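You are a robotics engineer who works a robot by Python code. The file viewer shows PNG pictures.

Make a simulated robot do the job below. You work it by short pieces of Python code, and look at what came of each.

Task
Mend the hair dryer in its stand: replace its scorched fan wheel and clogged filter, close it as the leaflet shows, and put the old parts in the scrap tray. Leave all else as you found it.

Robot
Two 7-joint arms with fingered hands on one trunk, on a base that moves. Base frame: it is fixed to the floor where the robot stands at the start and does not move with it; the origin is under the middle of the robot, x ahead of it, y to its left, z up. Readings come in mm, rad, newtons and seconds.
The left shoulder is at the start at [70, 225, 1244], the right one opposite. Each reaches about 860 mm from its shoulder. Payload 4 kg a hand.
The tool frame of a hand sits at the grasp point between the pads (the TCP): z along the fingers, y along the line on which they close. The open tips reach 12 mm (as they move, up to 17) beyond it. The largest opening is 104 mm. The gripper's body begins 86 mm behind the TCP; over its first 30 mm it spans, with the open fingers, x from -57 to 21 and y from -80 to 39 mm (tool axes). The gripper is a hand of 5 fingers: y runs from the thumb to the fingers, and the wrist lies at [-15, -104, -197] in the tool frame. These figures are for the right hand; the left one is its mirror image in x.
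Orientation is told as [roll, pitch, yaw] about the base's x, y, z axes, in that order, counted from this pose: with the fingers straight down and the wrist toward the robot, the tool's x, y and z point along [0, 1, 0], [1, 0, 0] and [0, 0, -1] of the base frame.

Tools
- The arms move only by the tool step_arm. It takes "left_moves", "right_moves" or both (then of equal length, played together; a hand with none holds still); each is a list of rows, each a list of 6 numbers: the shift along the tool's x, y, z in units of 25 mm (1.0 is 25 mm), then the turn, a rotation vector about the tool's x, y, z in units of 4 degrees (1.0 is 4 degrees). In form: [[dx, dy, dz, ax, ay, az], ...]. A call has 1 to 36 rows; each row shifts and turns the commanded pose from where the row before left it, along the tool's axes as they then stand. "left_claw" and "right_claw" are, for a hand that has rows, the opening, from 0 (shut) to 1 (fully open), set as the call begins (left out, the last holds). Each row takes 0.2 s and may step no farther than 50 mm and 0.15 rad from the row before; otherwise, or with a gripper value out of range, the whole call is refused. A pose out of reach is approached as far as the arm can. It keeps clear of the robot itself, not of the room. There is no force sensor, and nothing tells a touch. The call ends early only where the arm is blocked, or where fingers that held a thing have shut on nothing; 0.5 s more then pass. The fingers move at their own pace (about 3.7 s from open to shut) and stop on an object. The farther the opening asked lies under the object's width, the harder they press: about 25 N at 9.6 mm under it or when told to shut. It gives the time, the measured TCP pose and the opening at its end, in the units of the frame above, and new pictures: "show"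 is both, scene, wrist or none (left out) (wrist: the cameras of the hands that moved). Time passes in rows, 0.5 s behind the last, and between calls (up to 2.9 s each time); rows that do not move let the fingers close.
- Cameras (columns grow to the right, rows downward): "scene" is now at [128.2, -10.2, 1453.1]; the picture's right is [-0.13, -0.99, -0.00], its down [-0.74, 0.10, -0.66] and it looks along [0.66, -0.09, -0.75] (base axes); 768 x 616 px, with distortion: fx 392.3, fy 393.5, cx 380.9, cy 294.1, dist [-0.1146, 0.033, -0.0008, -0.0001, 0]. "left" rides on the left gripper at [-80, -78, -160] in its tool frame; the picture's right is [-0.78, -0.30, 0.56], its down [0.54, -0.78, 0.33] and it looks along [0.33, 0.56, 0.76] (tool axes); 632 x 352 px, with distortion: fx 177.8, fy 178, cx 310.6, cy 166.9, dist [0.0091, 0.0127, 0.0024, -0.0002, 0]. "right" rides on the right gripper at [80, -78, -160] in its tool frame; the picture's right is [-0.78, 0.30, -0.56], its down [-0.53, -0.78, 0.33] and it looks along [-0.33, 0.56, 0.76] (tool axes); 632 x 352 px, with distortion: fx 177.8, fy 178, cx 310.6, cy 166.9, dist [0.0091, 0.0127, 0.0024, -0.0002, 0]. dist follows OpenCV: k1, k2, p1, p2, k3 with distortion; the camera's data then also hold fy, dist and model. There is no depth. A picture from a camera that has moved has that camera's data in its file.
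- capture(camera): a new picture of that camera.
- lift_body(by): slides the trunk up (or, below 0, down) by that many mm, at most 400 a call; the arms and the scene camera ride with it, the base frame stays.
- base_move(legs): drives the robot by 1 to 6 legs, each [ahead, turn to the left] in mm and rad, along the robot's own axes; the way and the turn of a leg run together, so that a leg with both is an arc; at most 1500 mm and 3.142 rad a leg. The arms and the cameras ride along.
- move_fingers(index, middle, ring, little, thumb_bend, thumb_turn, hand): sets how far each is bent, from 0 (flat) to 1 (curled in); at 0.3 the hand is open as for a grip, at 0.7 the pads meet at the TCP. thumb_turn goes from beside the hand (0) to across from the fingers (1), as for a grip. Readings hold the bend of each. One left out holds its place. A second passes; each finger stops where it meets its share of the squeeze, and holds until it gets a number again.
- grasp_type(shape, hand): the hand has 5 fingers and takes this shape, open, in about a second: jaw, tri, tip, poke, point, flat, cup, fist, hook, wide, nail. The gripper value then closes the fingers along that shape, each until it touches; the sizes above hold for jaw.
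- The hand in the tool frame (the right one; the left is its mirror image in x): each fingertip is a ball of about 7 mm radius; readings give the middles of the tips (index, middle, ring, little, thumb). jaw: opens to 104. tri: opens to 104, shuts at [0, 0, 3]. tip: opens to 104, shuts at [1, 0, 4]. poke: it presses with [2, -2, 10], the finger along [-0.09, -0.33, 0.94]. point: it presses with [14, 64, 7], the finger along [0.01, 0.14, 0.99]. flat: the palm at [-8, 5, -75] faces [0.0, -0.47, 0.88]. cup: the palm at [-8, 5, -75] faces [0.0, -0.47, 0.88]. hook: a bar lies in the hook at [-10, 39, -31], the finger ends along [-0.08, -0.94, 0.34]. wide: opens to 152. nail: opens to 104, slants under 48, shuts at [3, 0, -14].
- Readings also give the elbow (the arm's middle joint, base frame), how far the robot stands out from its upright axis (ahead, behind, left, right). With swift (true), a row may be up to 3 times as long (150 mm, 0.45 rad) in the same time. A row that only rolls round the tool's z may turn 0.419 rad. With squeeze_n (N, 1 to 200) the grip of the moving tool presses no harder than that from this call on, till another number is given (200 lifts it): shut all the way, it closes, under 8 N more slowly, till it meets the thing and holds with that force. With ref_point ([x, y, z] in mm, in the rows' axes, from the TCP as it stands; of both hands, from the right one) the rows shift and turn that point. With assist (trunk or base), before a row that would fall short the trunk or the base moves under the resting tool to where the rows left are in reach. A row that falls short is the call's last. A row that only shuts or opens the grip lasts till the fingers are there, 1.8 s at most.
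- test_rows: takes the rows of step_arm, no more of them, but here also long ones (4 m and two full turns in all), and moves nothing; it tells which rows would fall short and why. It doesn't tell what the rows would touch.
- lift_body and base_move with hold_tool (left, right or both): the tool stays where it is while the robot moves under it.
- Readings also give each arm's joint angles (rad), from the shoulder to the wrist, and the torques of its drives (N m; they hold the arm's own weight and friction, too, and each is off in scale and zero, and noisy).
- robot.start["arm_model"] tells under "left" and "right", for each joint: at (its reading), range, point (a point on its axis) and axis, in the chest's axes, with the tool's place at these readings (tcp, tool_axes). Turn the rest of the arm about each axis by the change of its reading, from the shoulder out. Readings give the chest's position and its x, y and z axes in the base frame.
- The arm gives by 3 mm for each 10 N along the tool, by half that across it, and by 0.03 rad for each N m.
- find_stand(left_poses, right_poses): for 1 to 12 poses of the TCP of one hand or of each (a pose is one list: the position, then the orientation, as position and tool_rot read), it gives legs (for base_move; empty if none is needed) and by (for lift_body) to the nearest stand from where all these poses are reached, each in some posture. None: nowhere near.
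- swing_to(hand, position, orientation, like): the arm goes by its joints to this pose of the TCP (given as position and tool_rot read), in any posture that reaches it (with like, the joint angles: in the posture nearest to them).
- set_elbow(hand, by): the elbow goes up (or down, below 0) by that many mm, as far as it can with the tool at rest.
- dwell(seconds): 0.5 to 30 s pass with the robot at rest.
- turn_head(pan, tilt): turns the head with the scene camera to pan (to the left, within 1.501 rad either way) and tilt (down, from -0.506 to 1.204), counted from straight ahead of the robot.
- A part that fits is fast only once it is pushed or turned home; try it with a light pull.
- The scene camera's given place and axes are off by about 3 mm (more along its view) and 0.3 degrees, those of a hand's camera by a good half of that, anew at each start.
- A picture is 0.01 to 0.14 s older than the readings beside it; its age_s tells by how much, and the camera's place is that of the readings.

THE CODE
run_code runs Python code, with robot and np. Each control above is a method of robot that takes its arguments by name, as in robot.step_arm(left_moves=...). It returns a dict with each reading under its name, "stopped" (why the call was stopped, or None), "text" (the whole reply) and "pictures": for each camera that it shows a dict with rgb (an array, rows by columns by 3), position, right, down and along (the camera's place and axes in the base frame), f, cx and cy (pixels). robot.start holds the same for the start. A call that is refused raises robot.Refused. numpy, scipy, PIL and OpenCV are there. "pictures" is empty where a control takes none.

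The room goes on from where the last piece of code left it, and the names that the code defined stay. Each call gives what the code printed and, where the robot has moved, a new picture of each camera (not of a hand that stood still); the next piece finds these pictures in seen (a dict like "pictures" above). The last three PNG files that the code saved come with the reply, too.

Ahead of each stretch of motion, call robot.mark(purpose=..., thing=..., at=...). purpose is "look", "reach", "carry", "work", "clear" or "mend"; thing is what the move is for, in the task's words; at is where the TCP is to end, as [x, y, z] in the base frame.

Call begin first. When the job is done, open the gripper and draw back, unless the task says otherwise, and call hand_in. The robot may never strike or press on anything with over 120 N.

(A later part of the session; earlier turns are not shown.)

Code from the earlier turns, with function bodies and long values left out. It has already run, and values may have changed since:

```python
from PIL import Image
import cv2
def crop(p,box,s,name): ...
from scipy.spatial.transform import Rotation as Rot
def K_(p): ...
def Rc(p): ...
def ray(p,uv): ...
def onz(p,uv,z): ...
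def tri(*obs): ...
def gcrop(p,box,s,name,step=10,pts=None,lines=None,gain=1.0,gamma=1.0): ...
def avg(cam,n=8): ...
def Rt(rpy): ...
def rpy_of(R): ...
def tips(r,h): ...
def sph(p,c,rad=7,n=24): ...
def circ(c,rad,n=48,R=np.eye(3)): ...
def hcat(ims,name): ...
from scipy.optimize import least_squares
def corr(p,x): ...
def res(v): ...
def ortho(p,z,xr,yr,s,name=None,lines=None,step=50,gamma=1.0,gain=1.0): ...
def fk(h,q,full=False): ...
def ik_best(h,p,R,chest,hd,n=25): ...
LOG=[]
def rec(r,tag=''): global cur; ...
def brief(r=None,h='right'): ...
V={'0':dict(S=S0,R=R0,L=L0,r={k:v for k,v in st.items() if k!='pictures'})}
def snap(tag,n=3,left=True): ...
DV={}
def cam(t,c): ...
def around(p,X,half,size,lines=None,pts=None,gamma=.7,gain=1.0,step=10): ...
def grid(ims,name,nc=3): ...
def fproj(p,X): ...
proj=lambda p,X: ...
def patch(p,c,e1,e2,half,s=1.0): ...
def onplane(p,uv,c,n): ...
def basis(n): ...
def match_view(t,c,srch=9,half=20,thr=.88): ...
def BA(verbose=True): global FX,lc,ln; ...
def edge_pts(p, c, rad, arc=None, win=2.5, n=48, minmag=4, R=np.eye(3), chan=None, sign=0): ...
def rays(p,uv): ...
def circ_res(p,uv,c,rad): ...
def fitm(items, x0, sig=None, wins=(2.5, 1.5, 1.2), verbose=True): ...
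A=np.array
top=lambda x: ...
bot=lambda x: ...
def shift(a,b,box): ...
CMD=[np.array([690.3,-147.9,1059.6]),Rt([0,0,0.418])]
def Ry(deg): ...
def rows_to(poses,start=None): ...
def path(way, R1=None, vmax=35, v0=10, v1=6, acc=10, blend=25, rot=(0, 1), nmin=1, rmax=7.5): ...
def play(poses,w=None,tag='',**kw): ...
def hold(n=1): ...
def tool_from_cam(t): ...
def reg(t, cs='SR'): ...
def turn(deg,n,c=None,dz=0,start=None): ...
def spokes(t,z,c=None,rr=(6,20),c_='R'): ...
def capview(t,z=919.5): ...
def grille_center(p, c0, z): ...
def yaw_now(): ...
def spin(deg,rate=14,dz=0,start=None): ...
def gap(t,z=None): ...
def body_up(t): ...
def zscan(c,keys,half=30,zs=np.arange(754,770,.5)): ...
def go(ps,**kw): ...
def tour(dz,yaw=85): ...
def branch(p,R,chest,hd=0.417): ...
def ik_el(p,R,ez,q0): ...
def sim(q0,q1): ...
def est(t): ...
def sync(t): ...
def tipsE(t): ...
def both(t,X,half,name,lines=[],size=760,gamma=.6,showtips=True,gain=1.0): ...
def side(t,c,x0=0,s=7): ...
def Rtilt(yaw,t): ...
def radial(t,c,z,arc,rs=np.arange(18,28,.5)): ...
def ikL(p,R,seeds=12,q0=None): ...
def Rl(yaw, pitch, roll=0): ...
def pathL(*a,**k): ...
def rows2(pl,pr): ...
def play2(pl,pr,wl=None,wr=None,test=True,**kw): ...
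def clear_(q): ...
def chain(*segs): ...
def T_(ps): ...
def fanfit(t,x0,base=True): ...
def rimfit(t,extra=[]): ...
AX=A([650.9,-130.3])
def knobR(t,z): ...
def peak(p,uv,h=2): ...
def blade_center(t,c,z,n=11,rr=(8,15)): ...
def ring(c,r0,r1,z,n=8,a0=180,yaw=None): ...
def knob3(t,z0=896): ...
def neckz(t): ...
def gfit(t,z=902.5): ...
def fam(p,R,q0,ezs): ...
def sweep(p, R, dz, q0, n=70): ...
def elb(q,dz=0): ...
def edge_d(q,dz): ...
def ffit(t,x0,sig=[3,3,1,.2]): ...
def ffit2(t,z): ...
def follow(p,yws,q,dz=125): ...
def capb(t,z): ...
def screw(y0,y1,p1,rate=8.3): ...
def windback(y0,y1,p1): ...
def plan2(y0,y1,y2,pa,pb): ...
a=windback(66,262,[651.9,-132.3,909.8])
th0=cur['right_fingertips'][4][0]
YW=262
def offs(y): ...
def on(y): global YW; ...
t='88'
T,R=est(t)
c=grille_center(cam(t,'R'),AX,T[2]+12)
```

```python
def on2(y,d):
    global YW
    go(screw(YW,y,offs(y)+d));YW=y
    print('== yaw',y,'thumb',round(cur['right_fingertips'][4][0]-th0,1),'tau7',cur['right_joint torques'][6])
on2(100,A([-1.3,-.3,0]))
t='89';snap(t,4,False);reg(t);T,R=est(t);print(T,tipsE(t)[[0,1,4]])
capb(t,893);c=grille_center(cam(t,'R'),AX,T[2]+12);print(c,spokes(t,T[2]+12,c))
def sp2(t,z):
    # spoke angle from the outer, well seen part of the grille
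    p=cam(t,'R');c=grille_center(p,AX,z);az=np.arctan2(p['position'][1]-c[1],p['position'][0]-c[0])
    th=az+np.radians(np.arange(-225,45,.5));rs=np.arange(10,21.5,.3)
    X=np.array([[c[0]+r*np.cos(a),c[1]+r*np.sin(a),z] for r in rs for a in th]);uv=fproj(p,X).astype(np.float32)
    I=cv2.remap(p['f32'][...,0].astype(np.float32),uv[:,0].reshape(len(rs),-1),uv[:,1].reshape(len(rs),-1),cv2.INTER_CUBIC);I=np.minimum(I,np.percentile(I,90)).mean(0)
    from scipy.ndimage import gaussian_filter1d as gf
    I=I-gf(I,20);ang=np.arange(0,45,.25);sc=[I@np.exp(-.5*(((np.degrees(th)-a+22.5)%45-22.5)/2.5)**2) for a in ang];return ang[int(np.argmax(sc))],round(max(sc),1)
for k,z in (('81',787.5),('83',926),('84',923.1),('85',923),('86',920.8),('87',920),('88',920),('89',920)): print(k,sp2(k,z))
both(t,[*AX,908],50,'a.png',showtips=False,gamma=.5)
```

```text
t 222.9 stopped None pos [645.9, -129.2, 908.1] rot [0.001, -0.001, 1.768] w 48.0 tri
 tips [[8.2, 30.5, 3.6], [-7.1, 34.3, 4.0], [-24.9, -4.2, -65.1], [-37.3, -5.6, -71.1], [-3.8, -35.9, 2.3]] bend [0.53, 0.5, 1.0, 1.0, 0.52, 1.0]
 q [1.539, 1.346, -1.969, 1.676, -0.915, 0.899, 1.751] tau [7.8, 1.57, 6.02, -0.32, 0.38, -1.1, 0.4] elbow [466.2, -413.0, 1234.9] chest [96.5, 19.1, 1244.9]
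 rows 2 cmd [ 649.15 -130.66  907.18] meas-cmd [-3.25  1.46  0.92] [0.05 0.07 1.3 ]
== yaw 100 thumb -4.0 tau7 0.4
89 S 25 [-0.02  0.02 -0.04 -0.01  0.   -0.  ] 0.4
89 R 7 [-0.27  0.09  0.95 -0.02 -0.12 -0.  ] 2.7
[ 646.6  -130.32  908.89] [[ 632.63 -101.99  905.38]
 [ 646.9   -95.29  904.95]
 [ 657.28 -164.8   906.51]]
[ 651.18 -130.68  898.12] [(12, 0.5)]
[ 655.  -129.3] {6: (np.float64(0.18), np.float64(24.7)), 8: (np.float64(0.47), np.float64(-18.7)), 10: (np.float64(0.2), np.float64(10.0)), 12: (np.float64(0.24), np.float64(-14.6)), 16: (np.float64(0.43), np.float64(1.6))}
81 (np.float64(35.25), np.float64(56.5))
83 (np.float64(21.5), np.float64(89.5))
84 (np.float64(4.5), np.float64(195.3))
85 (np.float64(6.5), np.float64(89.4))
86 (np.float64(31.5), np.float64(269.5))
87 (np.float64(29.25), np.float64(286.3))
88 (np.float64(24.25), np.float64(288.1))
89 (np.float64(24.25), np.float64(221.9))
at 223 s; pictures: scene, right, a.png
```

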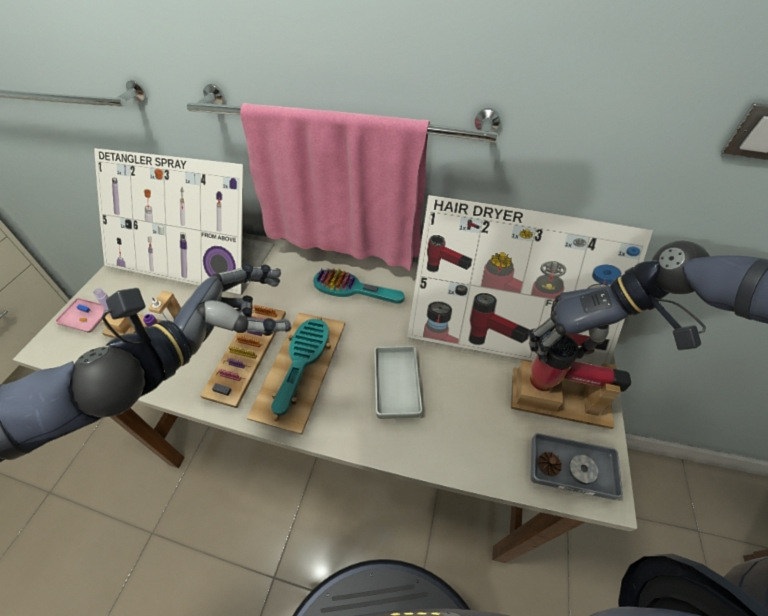

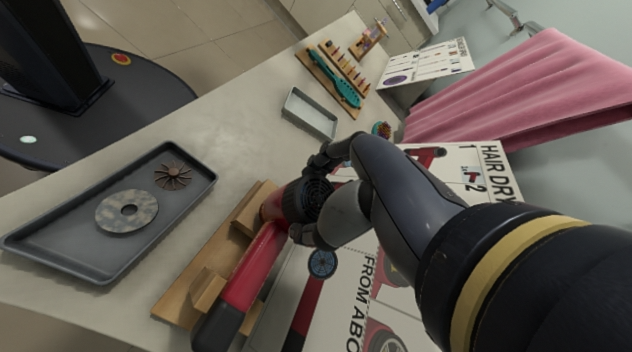

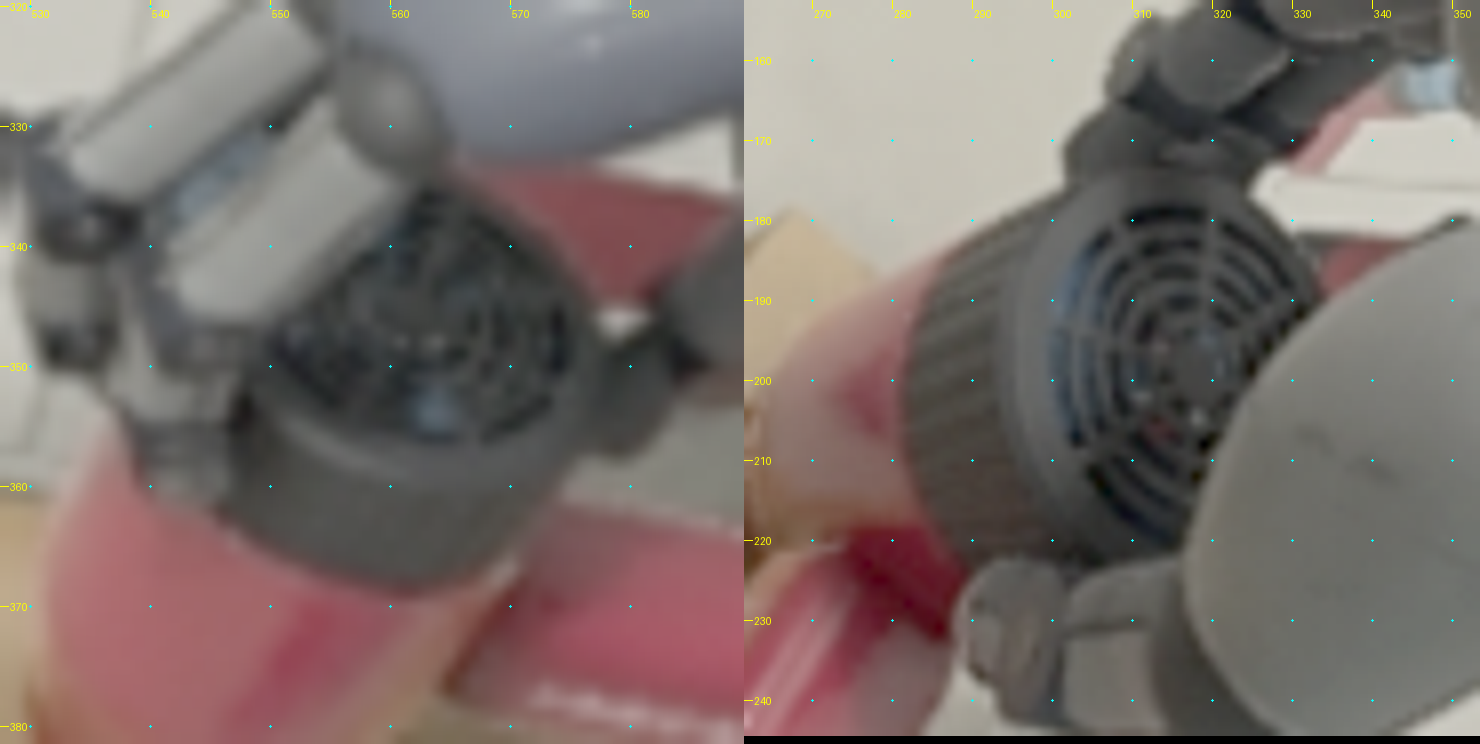

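```python
robot.mark(purpose='clear',thing='cap',at=[650,-130,945])
R=CMD[1];sv=list(CMD)
p1=[(A([649.0,-130.7,907.2]),R),(A([649.0,-130.7,907.4]),R),(A([649.6,-130.7,908.0]),R),(A([650.3,-130.7,910.0]),R)]
CMD[:]=list(p1[-1]);p1+=path([[650.5,-130.7,945]],Ry(88),v0=5,vmax=14,v1=10,acc=5);CMD[:]=sv
go(p1,w=80)
t='90';snap(t,5,True);reg(t);T,R=est(t);print(T)
def capfit(t):
    return fitm([(cam(t,'S'),top,(-70,70),[1,-1,0]),(cam(t,'R'),top,(-80,20),[1,-1,0]),(cam(t,'R'),lambda x:(A([x[0],x[1],x[4]]),x[3]),(100,260),[1,1,1]),(cam(t,'S'),lambda x:(A([x[0],x[1],x[4]]),x[3]),(85,150),[1,1,1])],[651.1,-130.6,893.3,29.4,919],sig=[3,3,3,.3,3],wins=(2,1.2,1))
for k in ('2',t):
    if (k,'R') not in DV: reg(k,'R')
    x=capfit(k);capb(k,893);print(k,'grille',grille_center(cam(k,'R'),AX,920),sp2(k,920),'body',body_up(k))
both(t,[*AX,895],60,'a.png',showtips=False,gamma=.6)
both('2',[*AX,895],60,'b.png',showtips=False,gamma=.6)
hcat([around(cam(k,'S'),A([650,-190,830]),120,720,gamma=.8) for k in ('2',t)],'c.png')
```

```text
t 225.7 stopped None pos [649.6, -129.8, 944.9] rot [0.003, -0.005, 1.535] w 81.4 tri
 tips [[8.4, 46.8, 4.4], [-8.0, 47.6, 3.8], [-24.5, -6.6, -56.3], [-37.0, -9.6, -61.9], [0.1, -47.8, 3.3]] bend [0.39, 0.39, 0.95, 0.96, 0.39, 0.99]
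 q [1.62, 1.443, -1.946, 1.801, -1.052, 0.838, 2.086] tau [7.81, -0.14, 7.04, 0.72, 0.42, -0.33, -0.06] elbow [440.2, -425.7, 1240.1] chest [97.2, 19.3, 1244.9]
 rows 8 cmd [ 650.5 -130.7  945. ] meas-cmd [-0.9  0.9 -0.1] [ 0.29  0.16 -0.05]
90 S 26 [-0.06  0.02 -0.05 -0.01  0.   -0.01] 1.6
90 R 7 [ 0.23 -0.58  0.9   0.07  0.02  0.04] 3.2
[ 650.03 -130.54  945.16]
[ 651.84 -130.14  892.89   29.3   918.22] [(19, 0.25), (12, 0.26), (21, 0.16), (9, 0.28)]
[ 651.14 -130.72  893.09] [(19, 0.21)]
2 grille [ 651.9 -129.8] (np.float64(2.0), np.float64(338.6)) body -0.8
[ 651.61 -130.24  892.78   29.35  917.9 ] [(19, 0.08), (12, 0.21), (21, 0.18), (9, 0.1)]
[ 651.15 -130.71  893.03] [(19, 0.14)]
90 grille [ 651.6 -130.2] (np.float64(24.25), np.float64(350.3)) body -0.5
at 226 s; pictures: scene, right, a.png, b.png, c.png
```

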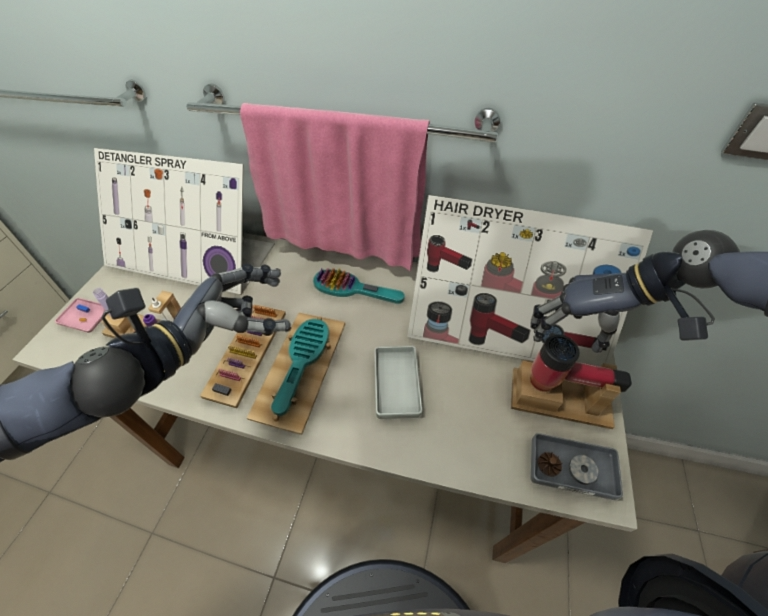

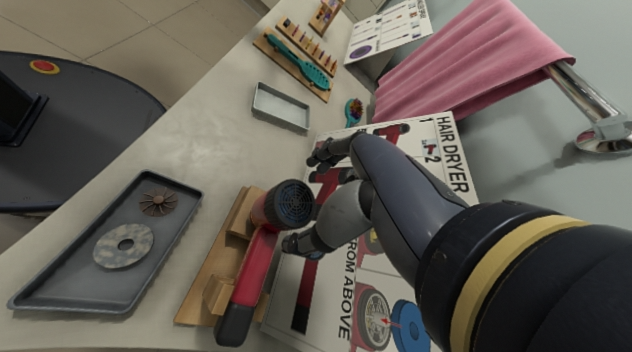

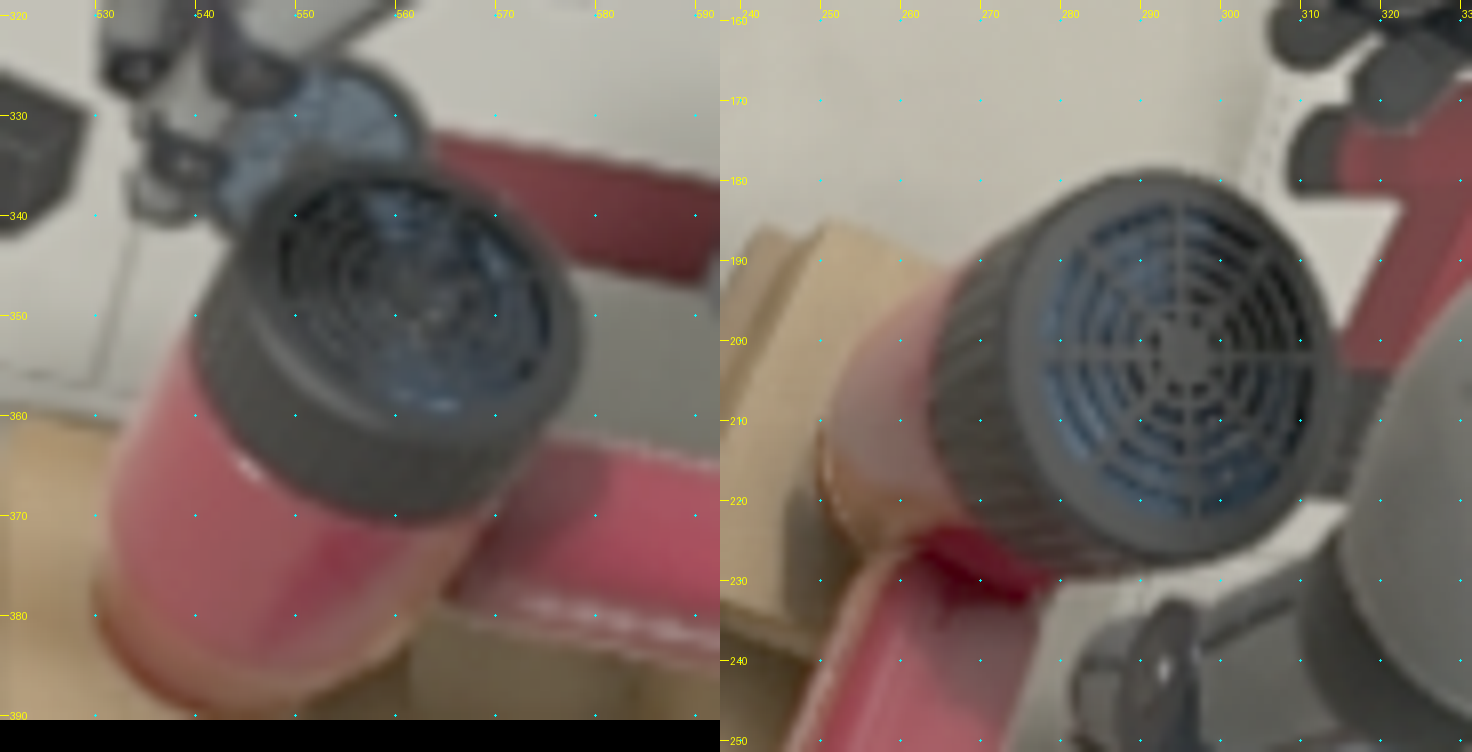

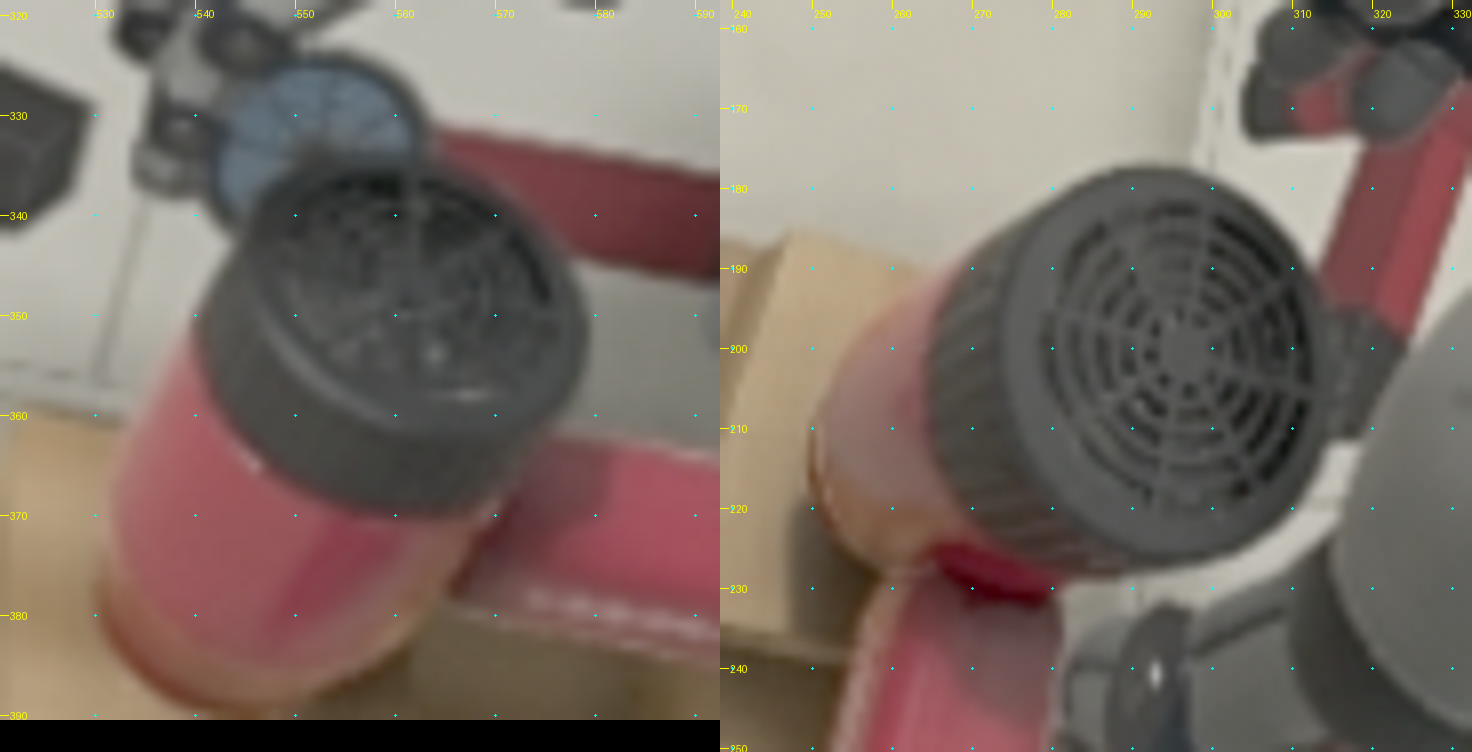

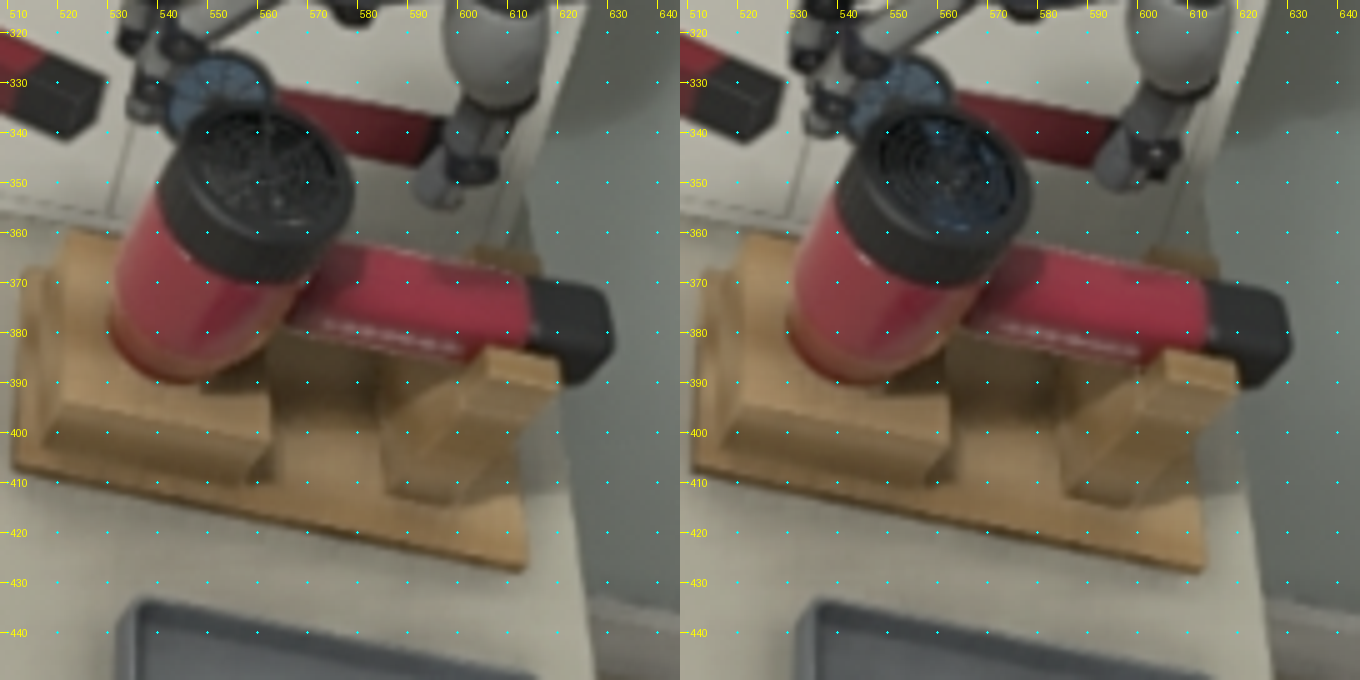

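```python
def jac(q):
    a,b=fk('right',q,True)[:2];J=np.zeros((6,7))
    for i in range(7):
        d=np.zeros(7);d[i]=1e-5;a2,b2=fk('right',q+d,True)[:2];J[:3,i]=(a2-a)/1e-5/1000;J[3:,i]=Rot.from_matrix(b2@b.T).as_rotvec()/1e-5
    return J,a,b
def regr(q):
    # gravity regressor: heights of points fixed to the links
    def H(q):
        a,b,pts=fk('right',q,True);return np.r_[pts[3][2],pts[5][2],b[2]*100]/1000
    h=H(q);return np.array([(H(q+1e-5*d)-h)/1e-5 for d in np.eye(7)])
free=[r for t,r in LOG if r['right_position'][2]>924 or r['right_width']>66 or (790<r['right_position'][2]<870)]
Y=np.array([regr(A(r['right_joint angles'])) for r in free]);TA=A([r['right_joint torques'] for r in free]);sg=A([.7,.6,.4,.3,.1,.1,.04])
mod=lambda x,Y:(Y@x[:5])*x[5:12]+x[12:]
s=least_squares(lambda x:np.r_[((mod(x,Y)-TA)/sg).ravel(),(x[5:12]-1)/.05],np.r_[10,10,0,0,0,np.ones(7),np.zeros(7)],loss='soft_l1');x=s.x;print(len(free),x,(mod(x,Y)-TA).std(0))
sg=(mod(x,Y)-TA).std(0)
for t_,r in LOG:
    if 7<r['time_s']<16 or 189<r['time_s']<226:
        q=A(r['right_joint angles']);J,a,b=jac(q);res=(A(r['right_joint torques'])-mod(x,regr(q)))/x[5:12]
        Jt=np.r_[b.T@J[:3],b.T@J[3:]];pr=A([8,8,8,.08,.08,1])
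        M=np.r_[Jt.T/sg[:,None],np.diag(1/pr)];w=np.linalg.lstsq(M,np.r_[res/sg,np.zeros(6)],rcond=None)[0];C=np.linalg.inv(M.T@M)
        print(r['time_s'],round(np.degrees(r['right_tool_rot'][2])),'F',w[:3].round(1),'Mz',round(w[5],2),'+-',round(C[5,5]**.5,2))
print(Jt[:,6].round(3).tolist())
```

```text
38 [ 26.18  19.94  -0.03   7.36 -21.57   1.03   0.98   1.     1.     1.     0.99   1.    -1.05   0.51   0.09   0.05  -0.05  -0.09   0.03] [0.4  0.38 0.22 0.26 0.06 0.07 0.04]
8.1 80 F [ 0.3 -1.5 -2. ] Mz 0.01 +- 0.06
9.2 80 F [ 0.1 -1.1 -7. ] Mz -0.03 +- 0.06
10.9 94 F [-0.4 -0.7 -2.7] Mz -0.23 +- 0.06
12.7 124 F [-0.5 -1.2 -2.2] Mz 0.01 +- 0.05
13.8 124 F [-0.1 -0.6 -5.4] Mz 0.01 +- 0.05
15.6 148 F [ 0.6 -1.1 -2.3] Mz -0.01 +- 0.05
189.4 -95 F [ 1.2 -0.1  4.3] Mz 0.02 +- 0.06
195.3 66 F [ 0.4 -0.3  3.2] Mz 0.08 +- 0.07
200.3 -95 F [0.1 0.2 0.8] Mz -0.08 +- 0.06
202.6 -95 F [-0.1 -0.  -4.1] Mz -0.07 +- 0.06
208.3 66 F [ 0.5 -1.6 -4.1] Mz 0.06 +- 0.07
213.4 -98 F [-0.2 -0.2 -0.1] Mz 0.06 +- 0.06
215.1 -98 F [ 0.4 -0.1 -0.7] Mz 0.01 +- 0.06
217.6 -172 F [-0.9  0.4  3.2] Mz 0.08 +- 0.05
219.6 153 F [-0.4  0.4  4.4] Mz 0.0 +- 0.06
221.1 121 F [-1.1  0.7  5. ] Mz 0.27 +- 0.06
222.0 111 F [-1.6  0.2  5. ] Mz 0.43 +- 0.06
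222.9 101 F [-2.   0.9  5. ] Mz 0.64 +- 0.06
225.7 88 F [ 0.3 -0.   0.1] Mz -0.11 +- 0.06
[0.035, 0.012, -0.009, 0.0, 0.602, 0.799]
at 226 s; pictures: none, as the robot has not moved
```

```python
robot.mark(purpose='clear',thing='hair dryer',at=[560,-260,1040])
go(path([[645,-138,975],[560,-260,1040]],v0=10,vmax=30,v1=6,acc=8,blend=25))
t='91';snap(t,4,True);reg(t,'S');capb(t,893)
hcat([around(cam(t,'S'),A([560,-130,790]),190,760,gamma=.8),around(cam(t,'R'),A([520,-195,770]),130,760,gamma=.8)],'a.png')
hcat([Image.fromarray(V['2']['S']['rgb']),Image.fromarray(V[t]['S']['rgb'])],'b.png')
for nm,bx in (('parts tray',(368,340,428,362)),('brush',(255,340,335,430)),('brush2',(310,262,408,306)),('leaflet',(425,196,520,250)),('stand',(510,395,560,425)),('scrap tray',(528,476,626,502))):
    print(nm,shift(V['2']['S'],V[t]['S'],bx))
```

```text
t 228.1 stopped None pos [558.4, -259.1, 1040.7] rot [0.001, -0.005, 1.537] w 81.4 tri
 tips [[8.4, 46.8, 4.4], [-8.0, 47.6, 3.8], [-24.5, -6.6, -56.3], [-37.0, -9.6, -61.9], [0.1, -47.8, 3.3]] bend [0.39, 0.39, 0.95, 0.96, 0.39, 0.99]
 q [1.838, 1.963, -1.768, 2.0, -1.065, 1.354, 2.028] tau [0.58, -2.5, 6.89, 0.74, 0.58, -0.35, 0.04] elbow [286.7, -484.5, 1209.7] chest [98.2, 20.9, 1243.5]
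 rows 9 cmd [ 560. -260. 1040.] meas-cmd [-1.6  0.9  0.7] [0.29 0.05 0.06]
91 S 32 [-0.1  -0.02 -0.16 -0.    0.   -0.  ] 1.0
[ 651.16 -130.67  892.91] [(19, 0.28)]
parts tray (0.732, array([ 0.4 , -0.01]))
brush (0.755, array([-0.12, -0.01]))
brush2 (0.993, array([0.1 , 0.09]))
leaflet (0.99, array([0.15, 0.23]))
stand (0.997, array([0.04, 0.1 ]))
scrap tray (0.939, array([-0.02,  0.05]))
at 228 s; pictures: scene, right, a.png, b.png
```

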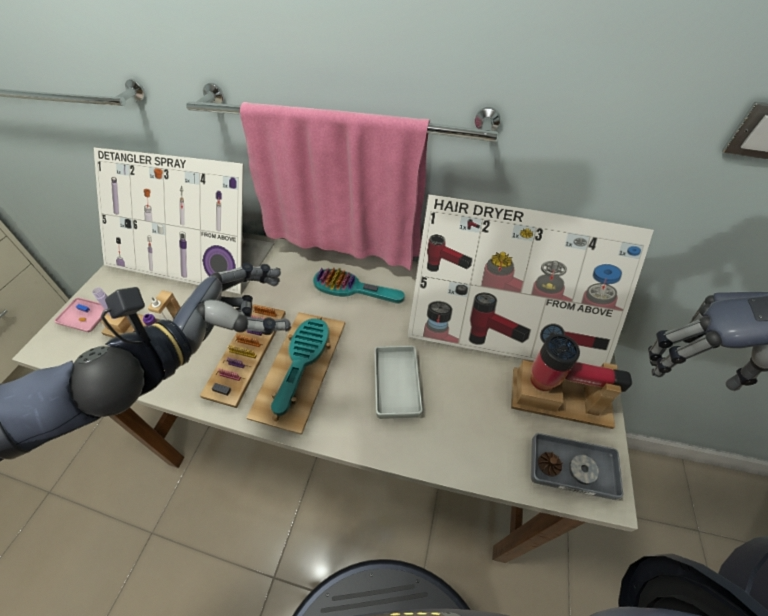

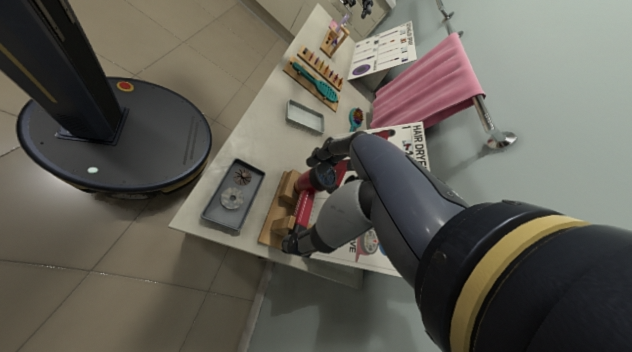

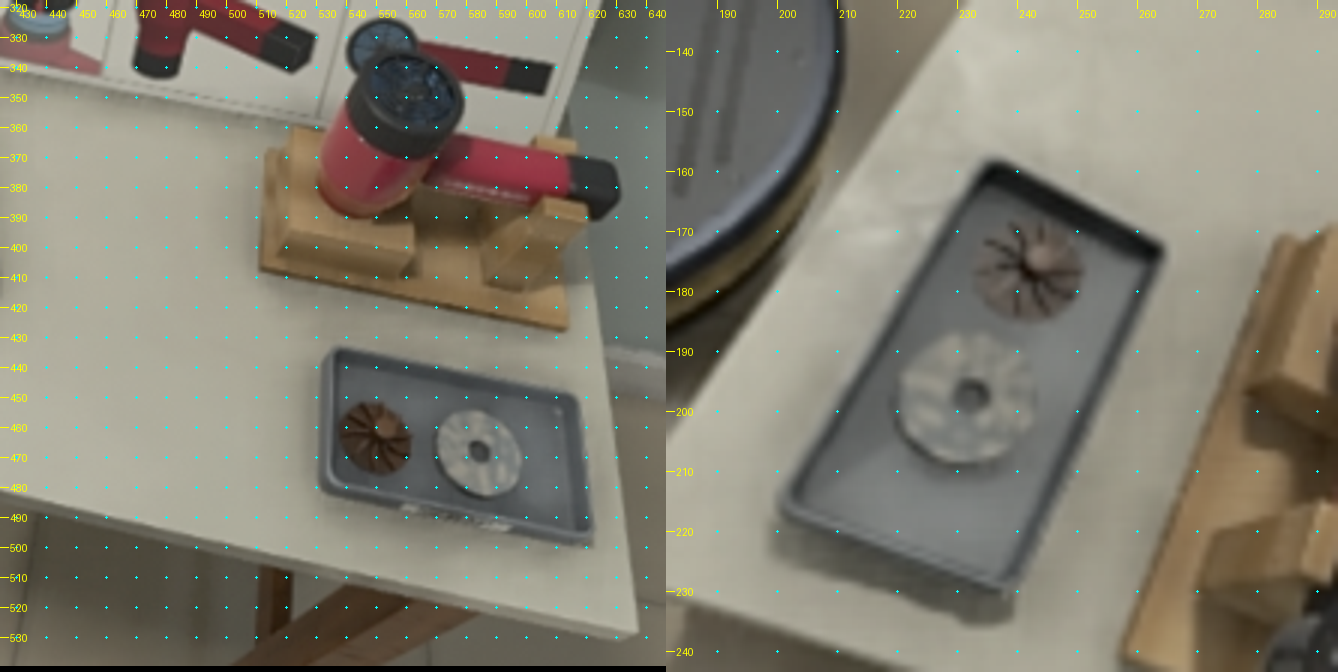

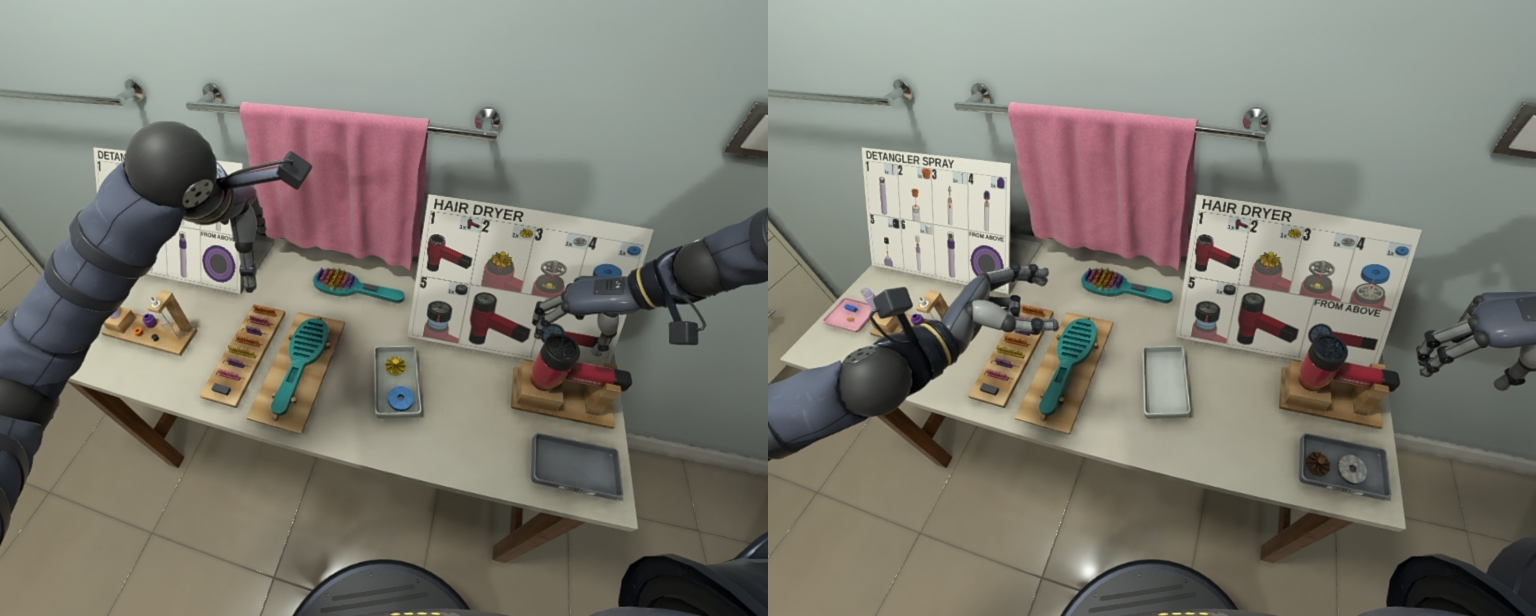

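Request:
hand_in()

```text
Handed in.
```

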